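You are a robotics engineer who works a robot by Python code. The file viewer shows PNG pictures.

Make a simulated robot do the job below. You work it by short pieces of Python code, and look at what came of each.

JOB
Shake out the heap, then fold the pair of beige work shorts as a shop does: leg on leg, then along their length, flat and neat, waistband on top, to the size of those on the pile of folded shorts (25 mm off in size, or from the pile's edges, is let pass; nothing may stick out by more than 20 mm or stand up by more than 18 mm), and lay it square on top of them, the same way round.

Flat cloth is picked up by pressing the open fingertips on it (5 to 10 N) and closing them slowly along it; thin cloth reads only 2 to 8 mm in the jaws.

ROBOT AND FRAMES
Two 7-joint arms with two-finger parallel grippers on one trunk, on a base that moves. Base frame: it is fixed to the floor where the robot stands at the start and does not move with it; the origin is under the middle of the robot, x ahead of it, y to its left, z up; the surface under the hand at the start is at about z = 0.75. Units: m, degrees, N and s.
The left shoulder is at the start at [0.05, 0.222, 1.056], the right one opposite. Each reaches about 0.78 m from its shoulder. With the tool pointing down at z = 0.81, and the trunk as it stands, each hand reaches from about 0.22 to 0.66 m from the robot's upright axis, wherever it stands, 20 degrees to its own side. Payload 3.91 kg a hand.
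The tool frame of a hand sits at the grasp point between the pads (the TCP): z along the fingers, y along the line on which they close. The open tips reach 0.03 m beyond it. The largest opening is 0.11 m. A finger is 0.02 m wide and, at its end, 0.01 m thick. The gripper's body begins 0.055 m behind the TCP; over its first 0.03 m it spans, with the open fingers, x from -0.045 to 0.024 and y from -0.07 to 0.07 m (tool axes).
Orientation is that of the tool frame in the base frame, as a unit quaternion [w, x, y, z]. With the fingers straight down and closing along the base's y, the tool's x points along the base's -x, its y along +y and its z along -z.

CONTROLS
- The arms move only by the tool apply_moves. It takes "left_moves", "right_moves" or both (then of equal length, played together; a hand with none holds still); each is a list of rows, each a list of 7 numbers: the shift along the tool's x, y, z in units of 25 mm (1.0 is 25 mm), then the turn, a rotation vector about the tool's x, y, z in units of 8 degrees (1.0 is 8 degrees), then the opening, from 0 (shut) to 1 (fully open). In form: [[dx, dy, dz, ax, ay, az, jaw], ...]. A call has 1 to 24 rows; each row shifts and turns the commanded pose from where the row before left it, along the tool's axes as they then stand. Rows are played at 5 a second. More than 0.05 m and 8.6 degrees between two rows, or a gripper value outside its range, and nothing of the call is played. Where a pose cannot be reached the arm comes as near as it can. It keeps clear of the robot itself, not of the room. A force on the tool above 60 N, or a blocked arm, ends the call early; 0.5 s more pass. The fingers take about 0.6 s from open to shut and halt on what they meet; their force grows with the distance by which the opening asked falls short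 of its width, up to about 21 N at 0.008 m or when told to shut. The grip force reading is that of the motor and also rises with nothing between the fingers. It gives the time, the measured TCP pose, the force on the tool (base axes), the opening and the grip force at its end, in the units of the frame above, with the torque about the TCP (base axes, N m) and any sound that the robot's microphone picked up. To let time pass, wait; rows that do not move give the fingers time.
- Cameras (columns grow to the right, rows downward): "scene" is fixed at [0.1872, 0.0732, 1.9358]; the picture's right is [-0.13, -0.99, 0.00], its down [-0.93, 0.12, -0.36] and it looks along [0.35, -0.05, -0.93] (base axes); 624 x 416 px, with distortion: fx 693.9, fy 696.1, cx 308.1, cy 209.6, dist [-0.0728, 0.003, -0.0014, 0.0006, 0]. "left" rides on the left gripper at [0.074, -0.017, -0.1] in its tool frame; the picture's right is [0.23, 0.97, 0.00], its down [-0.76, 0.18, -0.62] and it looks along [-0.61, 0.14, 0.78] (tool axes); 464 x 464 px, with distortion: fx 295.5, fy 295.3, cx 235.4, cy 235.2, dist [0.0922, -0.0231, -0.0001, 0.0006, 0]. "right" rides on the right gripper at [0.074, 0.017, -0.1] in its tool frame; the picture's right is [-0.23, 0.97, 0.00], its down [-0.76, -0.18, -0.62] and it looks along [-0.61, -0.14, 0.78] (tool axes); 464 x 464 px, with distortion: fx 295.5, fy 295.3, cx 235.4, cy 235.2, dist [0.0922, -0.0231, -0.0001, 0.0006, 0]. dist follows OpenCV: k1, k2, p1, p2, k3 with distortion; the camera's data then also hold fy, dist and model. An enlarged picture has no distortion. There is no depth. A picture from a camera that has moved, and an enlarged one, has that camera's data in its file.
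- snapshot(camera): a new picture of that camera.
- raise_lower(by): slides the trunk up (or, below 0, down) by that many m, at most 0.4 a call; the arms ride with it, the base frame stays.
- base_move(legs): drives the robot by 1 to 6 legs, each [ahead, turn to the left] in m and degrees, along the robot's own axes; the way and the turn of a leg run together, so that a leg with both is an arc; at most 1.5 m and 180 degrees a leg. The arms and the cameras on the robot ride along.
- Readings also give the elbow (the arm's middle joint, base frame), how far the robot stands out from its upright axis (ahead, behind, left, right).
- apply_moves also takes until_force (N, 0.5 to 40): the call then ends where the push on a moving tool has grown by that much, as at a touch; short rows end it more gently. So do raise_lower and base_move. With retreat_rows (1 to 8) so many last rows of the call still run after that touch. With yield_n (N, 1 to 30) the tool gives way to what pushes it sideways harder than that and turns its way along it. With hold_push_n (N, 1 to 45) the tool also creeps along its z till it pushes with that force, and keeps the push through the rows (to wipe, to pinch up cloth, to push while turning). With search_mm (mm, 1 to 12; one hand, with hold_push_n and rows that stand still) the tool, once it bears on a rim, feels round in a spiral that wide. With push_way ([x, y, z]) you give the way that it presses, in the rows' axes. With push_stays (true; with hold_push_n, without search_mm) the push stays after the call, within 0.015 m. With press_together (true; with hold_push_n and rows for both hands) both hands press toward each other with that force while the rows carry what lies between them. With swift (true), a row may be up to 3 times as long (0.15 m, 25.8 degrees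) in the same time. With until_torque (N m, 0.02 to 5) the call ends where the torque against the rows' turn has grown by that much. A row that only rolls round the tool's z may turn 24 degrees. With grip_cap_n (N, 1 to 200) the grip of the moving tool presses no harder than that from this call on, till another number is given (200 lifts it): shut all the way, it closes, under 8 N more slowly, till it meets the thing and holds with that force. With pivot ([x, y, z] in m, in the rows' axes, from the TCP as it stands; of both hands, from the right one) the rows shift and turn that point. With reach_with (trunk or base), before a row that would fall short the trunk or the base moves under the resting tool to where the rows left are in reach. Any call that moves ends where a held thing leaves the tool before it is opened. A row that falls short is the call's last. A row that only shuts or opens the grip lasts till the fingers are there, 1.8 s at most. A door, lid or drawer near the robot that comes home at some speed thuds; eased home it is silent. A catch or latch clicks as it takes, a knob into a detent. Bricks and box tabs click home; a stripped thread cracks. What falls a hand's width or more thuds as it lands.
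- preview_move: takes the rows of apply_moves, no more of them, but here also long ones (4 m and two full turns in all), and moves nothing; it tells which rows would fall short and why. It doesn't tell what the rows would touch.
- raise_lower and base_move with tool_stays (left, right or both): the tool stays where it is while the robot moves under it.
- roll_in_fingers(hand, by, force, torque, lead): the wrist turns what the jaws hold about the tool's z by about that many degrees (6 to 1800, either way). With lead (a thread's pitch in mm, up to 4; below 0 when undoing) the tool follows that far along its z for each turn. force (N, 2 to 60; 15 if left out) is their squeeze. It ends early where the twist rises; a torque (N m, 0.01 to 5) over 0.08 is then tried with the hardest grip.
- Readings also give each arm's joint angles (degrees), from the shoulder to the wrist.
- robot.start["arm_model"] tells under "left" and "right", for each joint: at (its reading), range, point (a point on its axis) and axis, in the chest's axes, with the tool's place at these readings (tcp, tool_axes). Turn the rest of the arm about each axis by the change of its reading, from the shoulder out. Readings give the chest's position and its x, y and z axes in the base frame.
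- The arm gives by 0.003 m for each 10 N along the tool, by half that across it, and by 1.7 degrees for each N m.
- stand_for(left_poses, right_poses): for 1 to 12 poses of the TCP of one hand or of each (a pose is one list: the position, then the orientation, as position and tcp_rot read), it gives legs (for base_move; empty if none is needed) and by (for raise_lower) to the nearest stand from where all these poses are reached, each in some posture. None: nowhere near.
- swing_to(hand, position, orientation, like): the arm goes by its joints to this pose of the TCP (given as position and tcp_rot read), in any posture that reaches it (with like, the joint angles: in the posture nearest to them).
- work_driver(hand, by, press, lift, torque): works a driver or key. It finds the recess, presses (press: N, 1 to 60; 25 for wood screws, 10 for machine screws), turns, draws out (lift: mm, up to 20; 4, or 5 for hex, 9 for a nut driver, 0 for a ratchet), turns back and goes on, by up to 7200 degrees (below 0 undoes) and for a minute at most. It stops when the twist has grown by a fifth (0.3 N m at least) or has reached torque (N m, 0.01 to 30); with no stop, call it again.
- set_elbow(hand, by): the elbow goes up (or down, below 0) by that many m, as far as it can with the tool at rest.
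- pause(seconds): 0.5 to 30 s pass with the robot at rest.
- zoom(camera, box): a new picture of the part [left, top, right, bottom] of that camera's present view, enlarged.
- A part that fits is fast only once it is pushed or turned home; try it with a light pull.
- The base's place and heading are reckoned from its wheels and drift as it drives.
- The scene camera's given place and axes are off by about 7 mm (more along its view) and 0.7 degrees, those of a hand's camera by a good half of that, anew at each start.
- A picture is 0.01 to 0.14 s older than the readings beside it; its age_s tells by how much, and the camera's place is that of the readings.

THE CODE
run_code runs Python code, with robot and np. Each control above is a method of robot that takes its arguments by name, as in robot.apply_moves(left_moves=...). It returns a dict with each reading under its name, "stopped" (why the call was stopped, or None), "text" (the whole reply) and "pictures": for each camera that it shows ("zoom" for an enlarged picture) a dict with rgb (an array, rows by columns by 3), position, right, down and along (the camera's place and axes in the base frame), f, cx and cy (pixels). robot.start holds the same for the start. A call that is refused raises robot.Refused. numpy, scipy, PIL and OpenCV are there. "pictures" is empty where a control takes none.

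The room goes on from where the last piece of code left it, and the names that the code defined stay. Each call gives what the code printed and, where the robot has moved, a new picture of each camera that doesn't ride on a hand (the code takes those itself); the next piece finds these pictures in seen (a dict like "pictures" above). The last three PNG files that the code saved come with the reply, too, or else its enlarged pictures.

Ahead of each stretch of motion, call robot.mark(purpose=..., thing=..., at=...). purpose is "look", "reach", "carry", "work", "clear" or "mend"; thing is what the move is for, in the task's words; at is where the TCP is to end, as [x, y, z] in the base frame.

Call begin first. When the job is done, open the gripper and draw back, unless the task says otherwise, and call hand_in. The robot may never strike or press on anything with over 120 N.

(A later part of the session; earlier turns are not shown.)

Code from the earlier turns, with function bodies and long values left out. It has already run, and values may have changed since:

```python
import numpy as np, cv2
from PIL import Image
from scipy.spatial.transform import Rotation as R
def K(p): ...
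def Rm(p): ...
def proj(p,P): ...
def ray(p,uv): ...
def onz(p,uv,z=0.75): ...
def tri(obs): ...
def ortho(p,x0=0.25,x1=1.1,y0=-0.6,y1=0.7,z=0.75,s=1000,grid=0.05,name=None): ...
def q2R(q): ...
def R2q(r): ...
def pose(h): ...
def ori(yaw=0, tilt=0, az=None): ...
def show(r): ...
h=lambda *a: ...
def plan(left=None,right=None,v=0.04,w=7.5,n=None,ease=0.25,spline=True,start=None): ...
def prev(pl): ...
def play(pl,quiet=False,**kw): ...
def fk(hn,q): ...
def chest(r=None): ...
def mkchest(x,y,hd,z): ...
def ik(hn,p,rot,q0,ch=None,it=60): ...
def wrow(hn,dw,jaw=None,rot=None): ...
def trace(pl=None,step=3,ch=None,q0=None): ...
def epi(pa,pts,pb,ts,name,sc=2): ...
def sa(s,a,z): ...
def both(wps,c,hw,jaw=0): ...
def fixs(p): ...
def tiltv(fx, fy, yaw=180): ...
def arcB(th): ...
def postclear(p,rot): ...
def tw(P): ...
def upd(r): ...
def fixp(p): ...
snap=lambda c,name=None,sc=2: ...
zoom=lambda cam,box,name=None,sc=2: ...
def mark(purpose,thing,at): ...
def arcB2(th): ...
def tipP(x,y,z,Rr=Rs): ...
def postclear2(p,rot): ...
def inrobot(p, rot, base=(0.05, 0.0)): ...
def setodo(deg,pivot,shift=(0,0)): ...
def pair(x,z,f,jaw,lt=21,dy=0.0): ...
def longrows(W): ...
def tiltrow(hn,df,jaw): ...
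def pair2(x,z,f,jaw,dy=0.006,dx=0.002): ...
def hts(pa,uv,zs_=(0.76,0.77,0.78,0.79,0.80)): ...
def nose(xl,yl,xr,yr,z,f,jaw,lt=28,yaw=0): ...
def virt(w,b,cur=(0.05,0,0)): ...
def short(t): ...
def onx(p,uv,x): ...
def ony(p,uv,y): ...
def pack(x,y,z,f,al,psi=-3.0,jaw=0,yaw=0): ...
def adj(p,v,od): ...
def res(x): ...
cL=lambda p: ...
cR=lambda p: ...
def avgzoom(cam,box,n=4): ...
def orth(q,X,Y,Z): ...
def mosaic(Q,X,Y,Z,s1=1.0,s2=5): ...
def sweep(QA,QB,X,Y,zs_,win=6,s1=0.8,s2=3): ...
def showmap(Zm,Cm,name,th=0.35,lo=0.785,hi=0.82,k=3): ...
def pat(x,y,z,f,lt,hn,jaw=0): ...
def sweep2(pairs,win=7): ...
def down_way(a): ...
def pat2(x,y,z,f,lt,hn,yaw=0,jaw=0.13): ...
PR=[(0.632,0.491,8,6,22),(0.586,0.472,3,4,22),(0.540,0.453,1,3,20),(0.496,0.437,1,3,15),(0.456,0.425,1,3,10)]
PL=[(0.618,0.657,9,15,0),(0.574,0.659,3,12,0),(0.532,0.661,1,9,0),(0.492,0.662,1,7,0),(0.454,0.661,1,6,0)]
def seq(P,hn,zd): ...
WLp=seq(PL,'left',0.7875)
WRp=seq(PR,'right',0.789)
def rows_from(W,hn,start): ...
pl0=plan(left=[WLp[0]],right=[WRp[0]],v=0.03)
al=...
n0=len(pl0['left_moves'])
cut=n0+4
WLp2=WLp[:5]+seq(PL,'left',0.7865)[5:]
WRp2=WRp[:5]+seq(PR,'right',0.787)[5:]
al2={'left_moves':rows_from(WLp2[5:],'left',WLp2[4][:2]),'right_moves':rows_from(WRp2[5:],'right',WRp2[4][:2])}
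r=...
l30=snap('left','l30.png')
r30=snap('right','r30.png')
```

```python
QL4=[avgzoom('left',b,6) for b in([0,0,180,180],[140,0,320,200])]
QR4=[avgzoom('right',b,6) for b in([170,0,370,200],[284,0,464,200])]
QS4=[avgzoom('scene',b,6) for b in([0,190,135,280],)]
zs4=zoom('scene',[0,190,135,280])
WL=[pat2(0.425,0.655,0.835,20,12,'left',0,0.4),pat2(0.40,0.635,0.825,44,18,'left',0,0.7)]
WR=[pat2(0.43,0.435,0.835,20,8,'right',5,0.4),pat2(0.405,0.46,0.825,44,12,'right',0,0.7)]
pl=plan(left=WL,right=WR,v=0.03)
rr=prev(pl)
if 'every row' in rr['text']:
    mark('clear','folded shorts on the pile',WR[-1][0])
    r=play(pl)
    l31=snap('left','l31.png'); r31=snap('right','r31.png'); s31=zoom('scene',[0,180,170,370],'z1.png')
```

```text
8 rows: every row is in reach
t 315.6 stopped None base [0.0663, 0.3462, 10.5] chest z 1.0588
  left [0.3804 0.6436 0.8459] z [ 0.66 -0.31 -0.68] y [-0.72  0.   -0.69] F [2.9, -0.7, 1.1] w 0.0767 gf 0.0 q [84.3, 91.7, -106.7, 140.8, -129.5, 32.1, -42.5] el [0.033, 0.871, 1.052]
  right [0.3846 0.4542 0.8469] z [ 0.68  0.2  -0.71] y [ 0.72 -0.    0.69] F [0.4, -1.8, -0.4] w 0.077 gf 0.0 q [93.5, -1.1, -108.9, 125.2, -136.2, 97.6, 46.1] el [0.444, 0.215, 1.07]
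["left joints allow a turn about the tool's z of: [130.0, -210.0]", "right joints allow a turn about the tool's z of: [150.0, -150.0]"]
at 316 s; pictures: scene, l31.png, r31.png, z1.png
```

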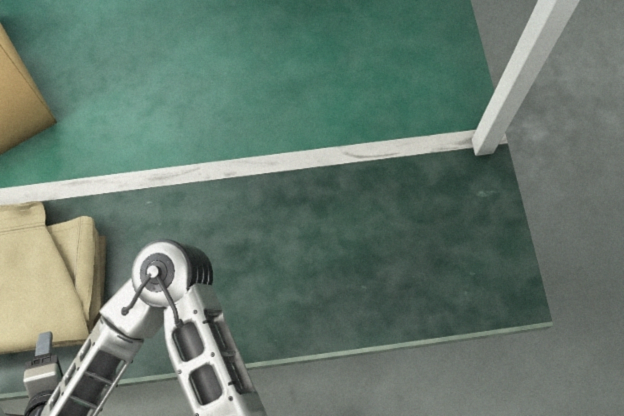

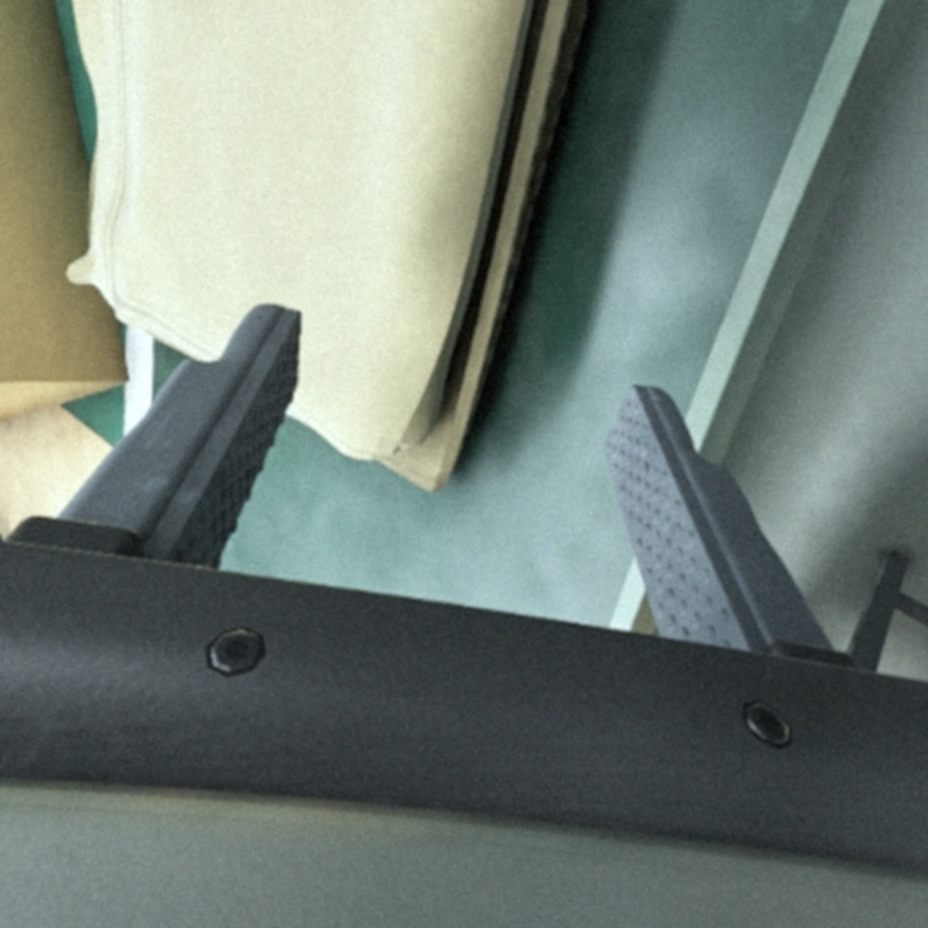

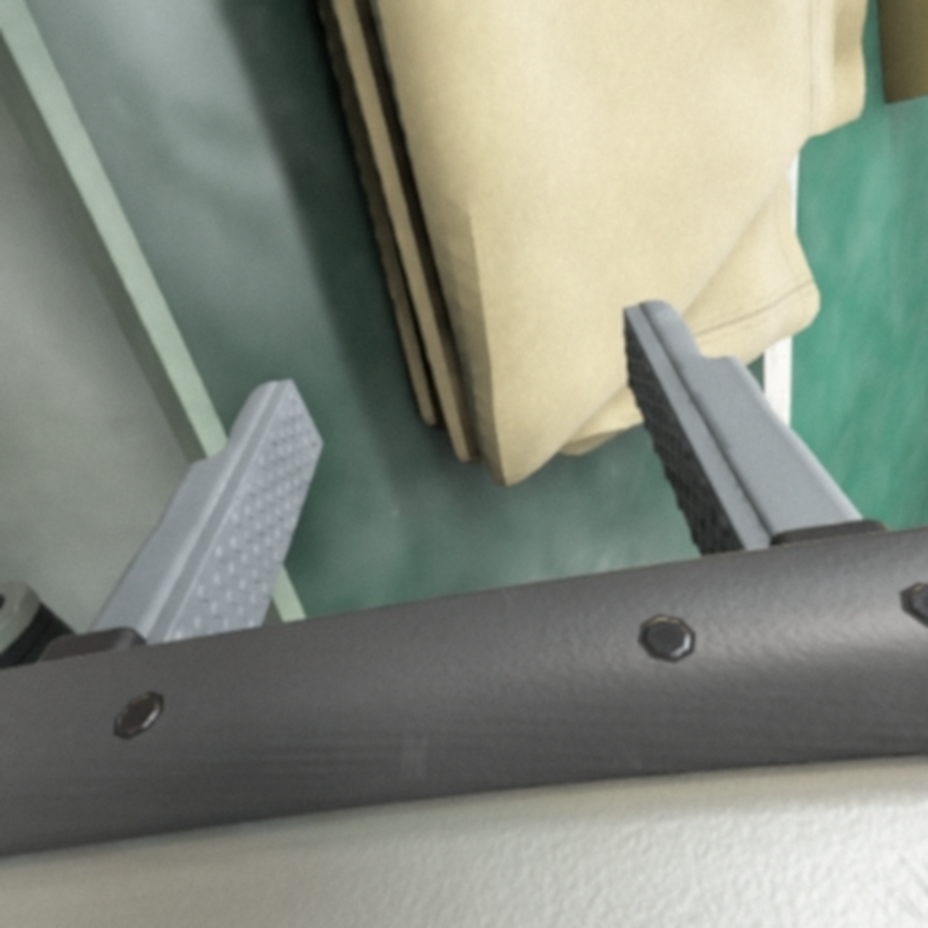

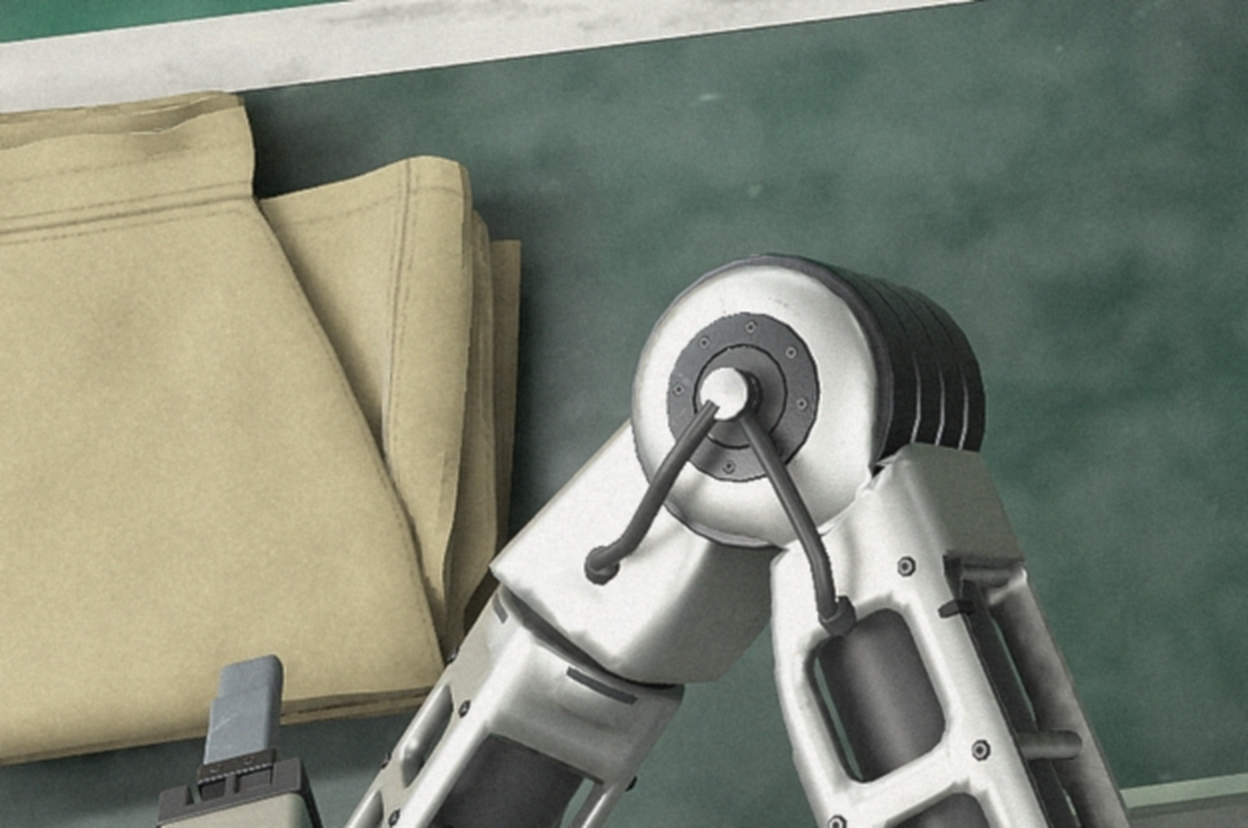

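```python
QL5=[avgzoom('left',b,6) for b in([20,0,180,160],[130,0,290,160],[110,100,270,260])]
QR5=[avgzoom('right',b,6) for b in([170,0,330,160],[290,0,450,160],[220,100,400,280])]
QS5=[avgzoom('scene',b,6) for b in([0,195,135,285],[0,270,135,360])]
Zm,Cm=sweep2([(QL4,QL5),(QR4,QR5),(QR5,QS5),(QR4,QS5),(QL5,QS5)]); showmap(Zm,Cm,'z1.png',th=0.25)
zB=zoom('right',[290,0,464,180],'z2.png'); zC=zoom('scene',[0,190,135,280],'z3.png'); zA=zoom('left',[0,40,140,180])
```

```text
at 316 s; pictures: z1.png, z2.png, z3.png
```

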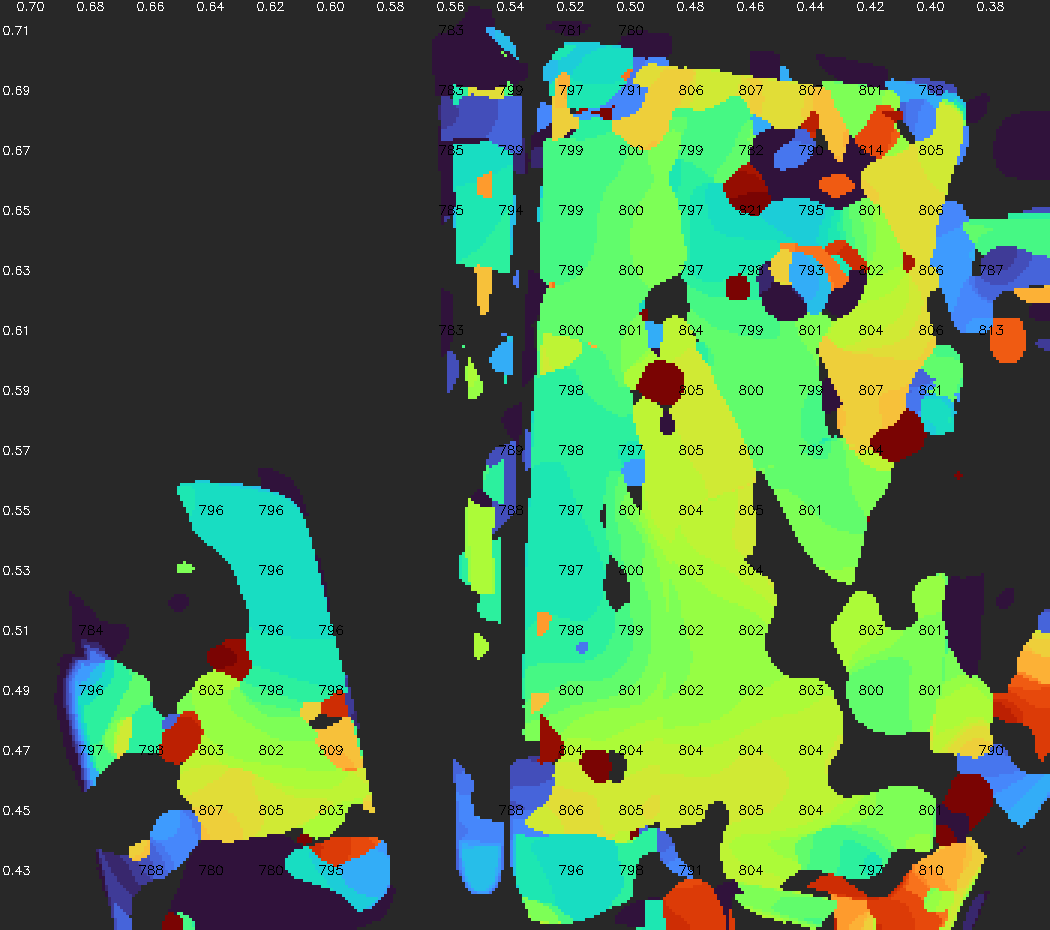

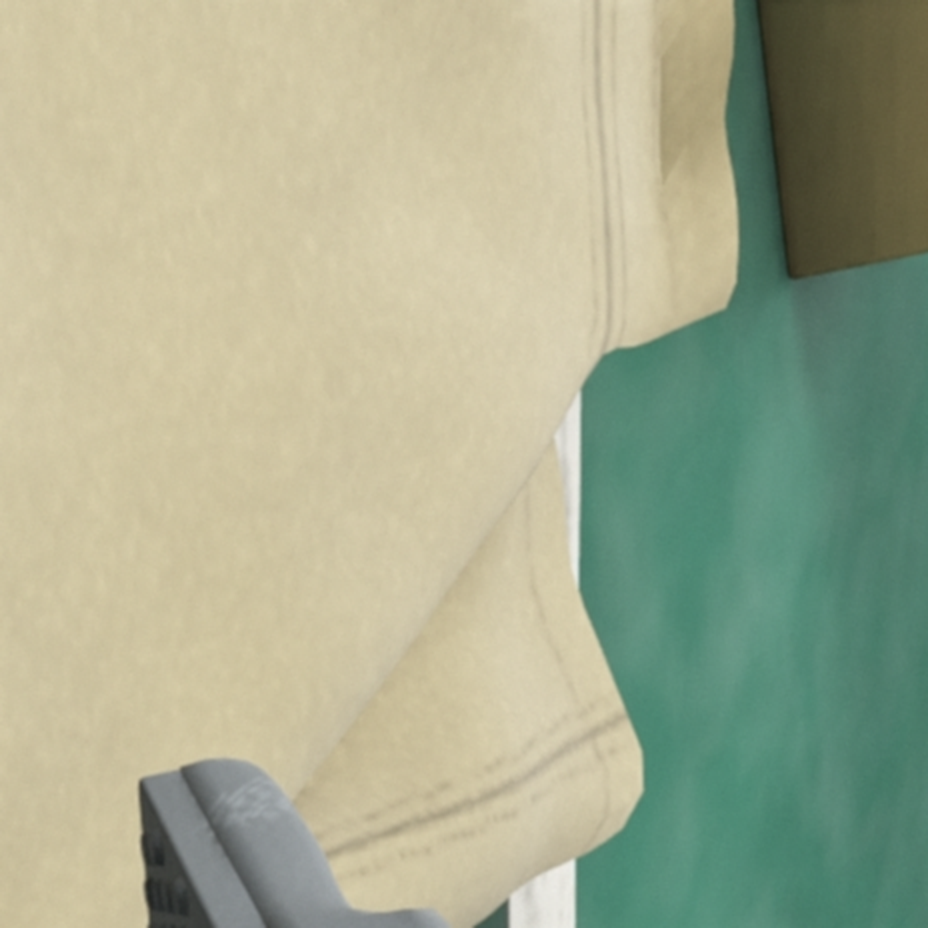

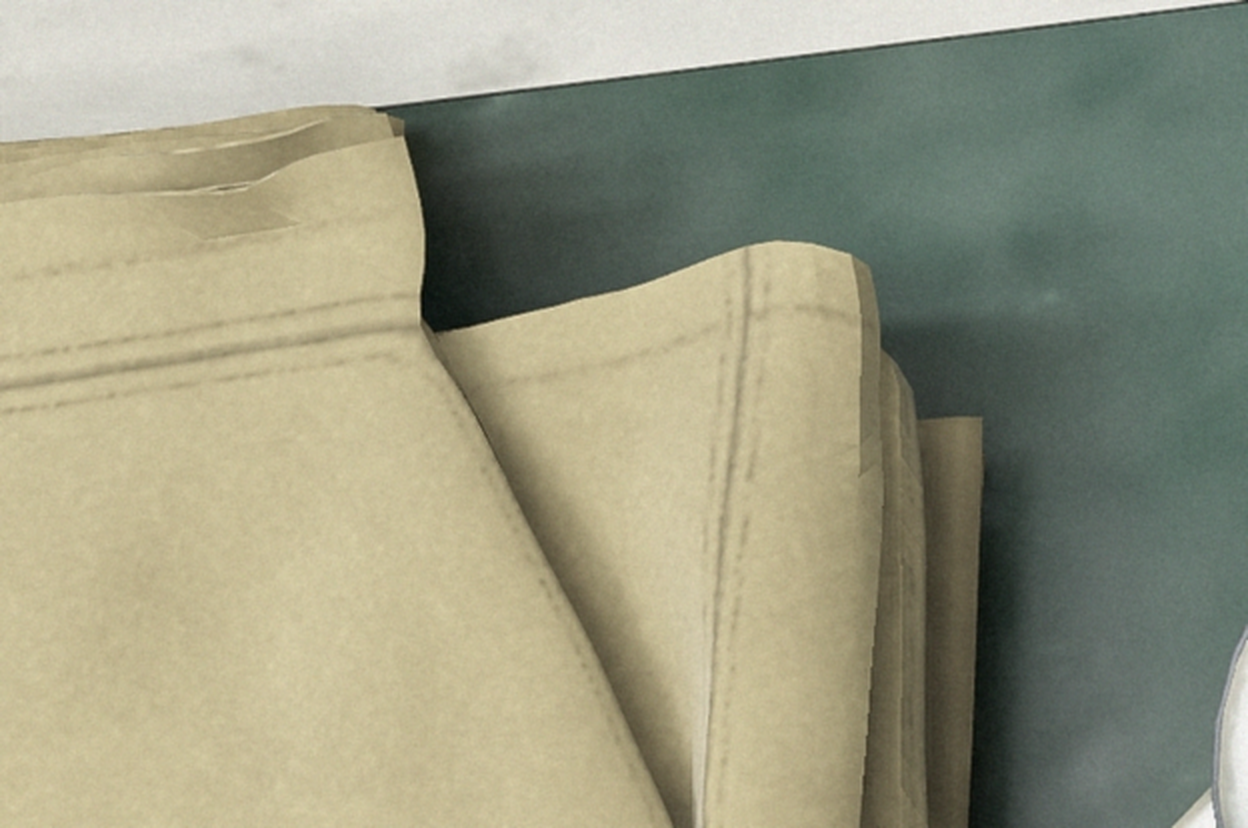

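```python
for nm,a,b in(('hem seam end',(747,248),(628,717)),('waist seam right end',(420,324),(605,353)),('waist corner R',(403,137),(726,308)),('waist corner top',(355,144),(738,235)),('waist curl',(228,190),(725,115)),('curl hinge',(300,222),(662,183))):
    X_,e=tri([(zC,h(*a)),(cR(zB),h(*b))]); print(nm,np.round(X_,4),e)
Image.fromarray(cv2.resize(zA['rgb'],None,fx=2,fy=2,interpolation=cv2.INTER_CUBIC)).save('z1.png')
print('left tip',[np.round(onx(cL(l31),[h(67,273)],x),3).tolist() for x in(0.683,0.688)])
print('left seam hump',np.round(onx(cL(l31),[h(105,255),h(108,290),h(127,170),h(124,50)],0.647),3).tolist())
print('nose (left cam, from above)',np.round(onz(cL(l30),[h(620,5),h(575,190),h(530,310),h(468,392)],0.793),3).tolist())
print('left edge',np.round(onz(cL(l30),[h(3,301),h(180,343),h(380,392)],0.793),3).tolist())
print('nose R',np.round(onz(cR(r30),[h(357,5),h(395,230),h(410,350)],0.793),3).tolist())
print('right edge',np.round(onz(zC,[h(915,410),h(925,600),h(928,820)],0.779),3).tolist(),np.round(onz(zC,[h(872,275),h(885,450),h(875,650)],0.795),3).tolist())
print('far edge',np.round(onz(zC,[h(5,160),h(330,106)],0.792),3).tolist())
print('pile corner, carton',np.round(onz(zC,[h(982,418)],0.7677),4),np.round(onz(cR(zB),[h(792,278)],0.75),3))
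```

```text
hem seam end [0.6497 0.4156 0.8029] [array([-0.9, -0.3]), array([-0.6,  0.8])]
waist seam right end [0.6436 0.4799 0.8   ] [array([-1.7, -0.3]), array([-1.,  2.])]
waist corner R [0.6809 0.4812 0.8052] [array([-1.4, -0.2]), array([-0.8,  1.5])]
waist corner top [0.6807 0.4915 0.8061] [array([-4.9, -0.8]), array([-2.8,  5.7])]
waist curl [0.673  0.5128 0.8072] [array([2.1, 0.4]), array([ 1.3, -2.8])]
curl hinge [0.6686 0.5037 0.7985] [array([-1.7, -0.2]), array([-0.9,  2. ])]
left tip [[[0.683, 0.661, 0.807]], [[0.688, 0.662, 0.805]]]
left seam hump [[0.647, 0.645, 0.804], [0.647, 0.661, 0.803], [0.647, 0.605, 0.794], [0.647, 0.558, 0.795]]
nose (left cam, from above) [[0.429, 0.579, 0.793], [0.427, 0.614, 0.793], [0.429, 0.646, 0.793], [0.44, 0.675, 0.793]]
left edge [[0.568, 0.678, 0.793], [0.524, 0.679, 0.793], [0.467, 0.681, 0.793]]
nose R [[0.432, 0.493, 0.793], [0.435, 0.448, 0.793], [0.435, 0.415, 0.793]]
right edge [[0.621, 0.39, 0.779], [0.581, 0.39, 0.779], [0.537, 0.39, 0.779]] [[0.644, 0.394, 0.795], [0.607, 0.392, 0.795], [0.567, 0.395, 0.795]]
far edge [[0.692, 0.563, 0.792], [0.695, 0.5, 0.792]]
pile corner, carton [[0.6216 0.3804 0.7677]] [[0.874 0.475 0.75 ]]
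at 316 s; pictures: z1.png
```

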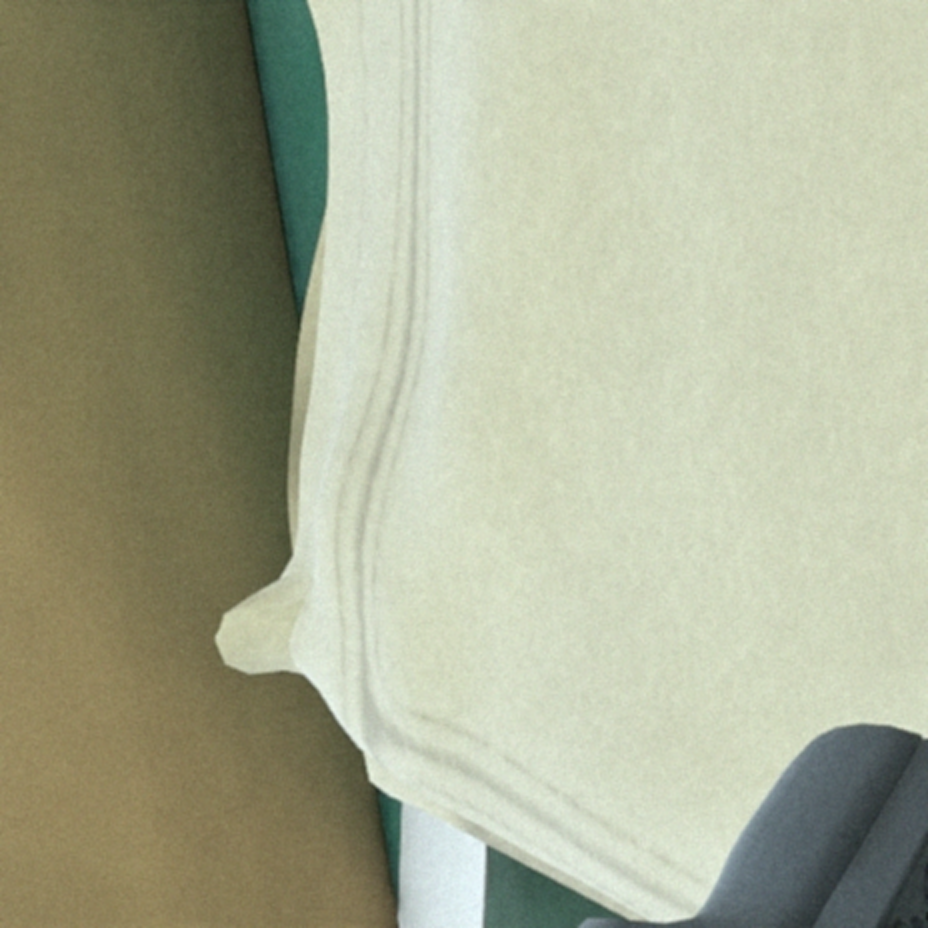

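```python
p,_=pose('right'); mark('clear','folded shorts on the pile',p-0.13*np.array([np.cos(np.radians(10.5)),np.sin(np.radians(10.5)),0]))
r=upd(robot.base_move(legs=[[-0.13,0]])); show(r)
l32=snap('left','l32.png'); r32=snap('right','r32.png'); s32=zoom('scene',[0,170,200,400],'z1.png')
```

```text
t 317.0 stopped None base [-0.0549, 0.3254, 10.2] chest z 1.0588
  left [0.2545 0.6219 0.8458] z [ 0.66 -0.31 -0.68] y [-0.72  0.   -0.7 ] F [1.6, -0.8, 0.8] w 0.0767 gf 0.1 q [84.3, 91.8, -106.8, 140.8, -129.6, 32.0, -42.6] el [-0.093, 0.848, 1.052]
  right [0.2591 0.4322 0.8471] z [ 0.68  0.2  -0.71] y [0.72 0.   0.69] F [0.3, -0.9, -0.1] w 0.077 gf 0.1 q [93.5, -1.0, -108.8, 125.2, -136.1, 97.4, 45.9] el [0.319, 0.193, 1.07]
at 317 s; pictures: scene, l32.png, r32.png, z1.png
```

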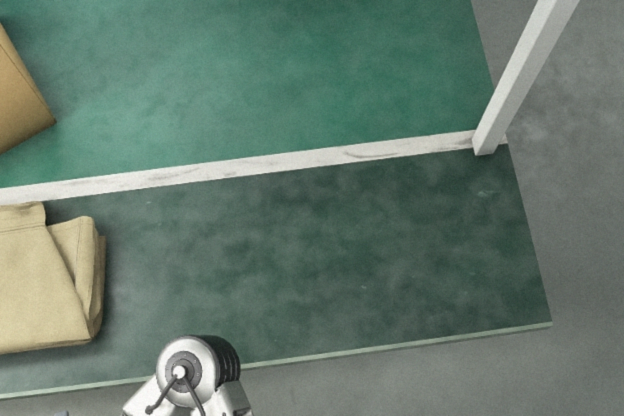

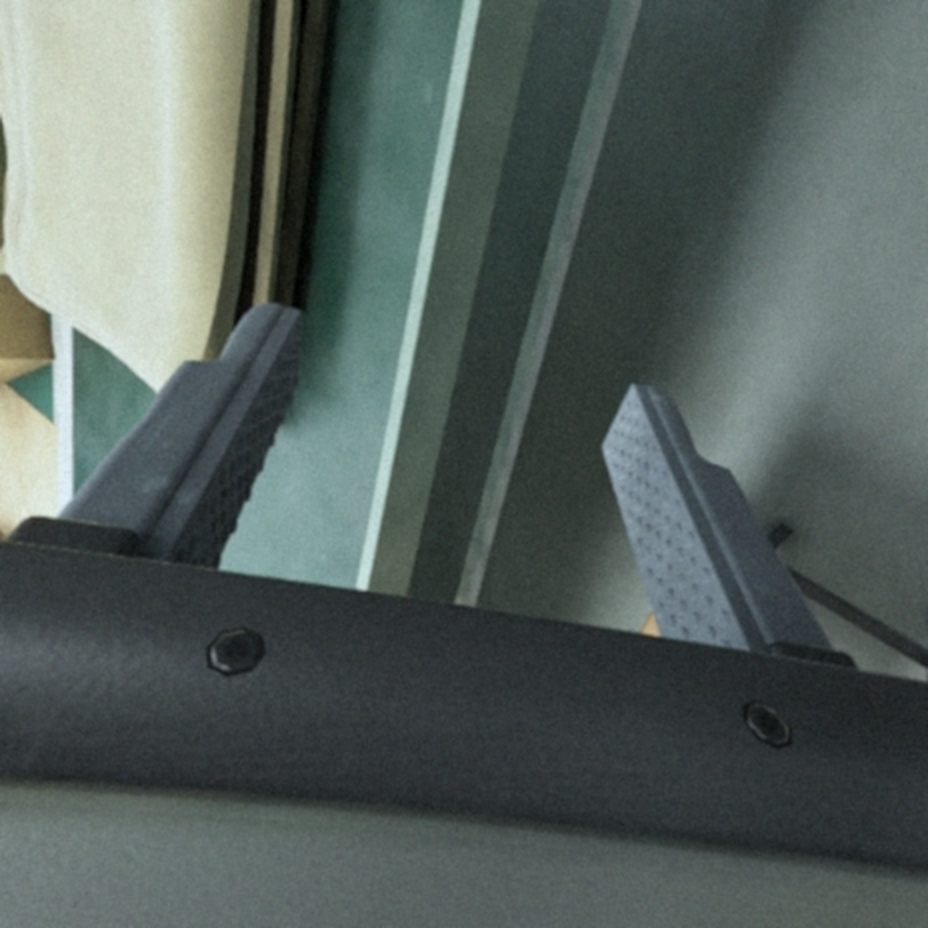

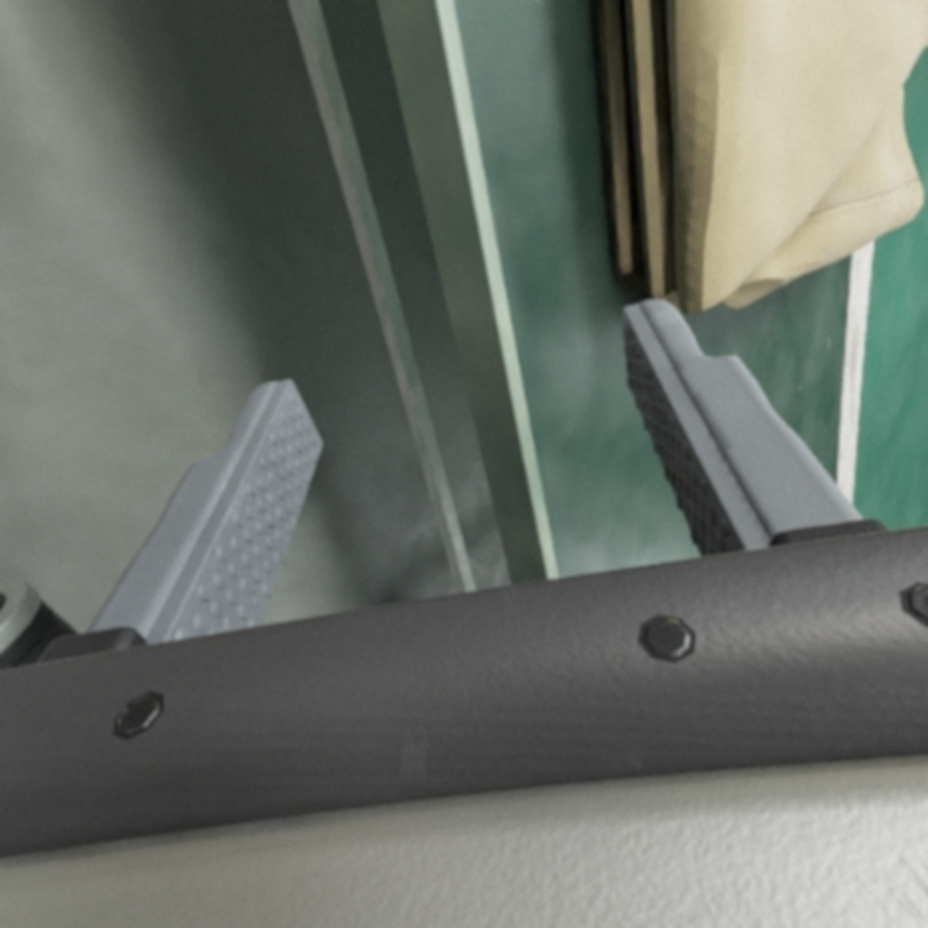

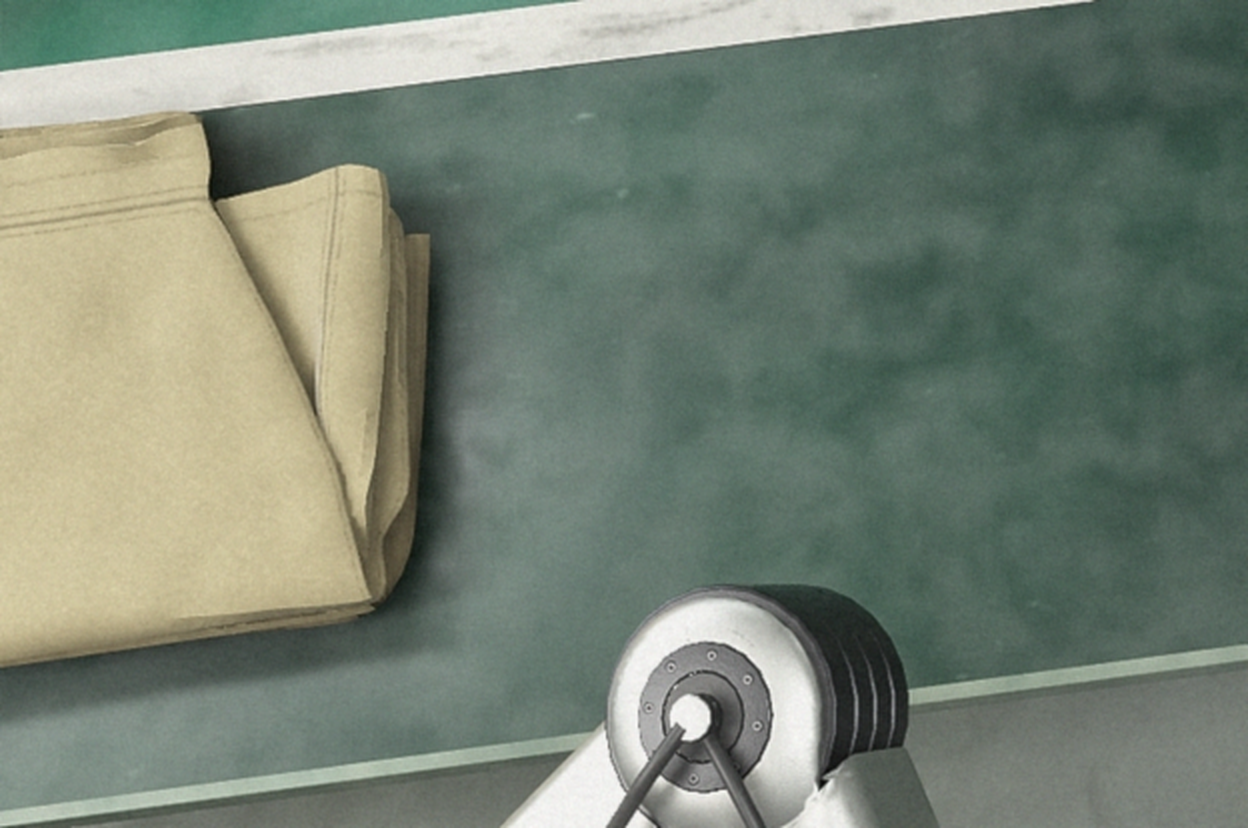

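Request:
hand_in()

```text
Handed in.
```

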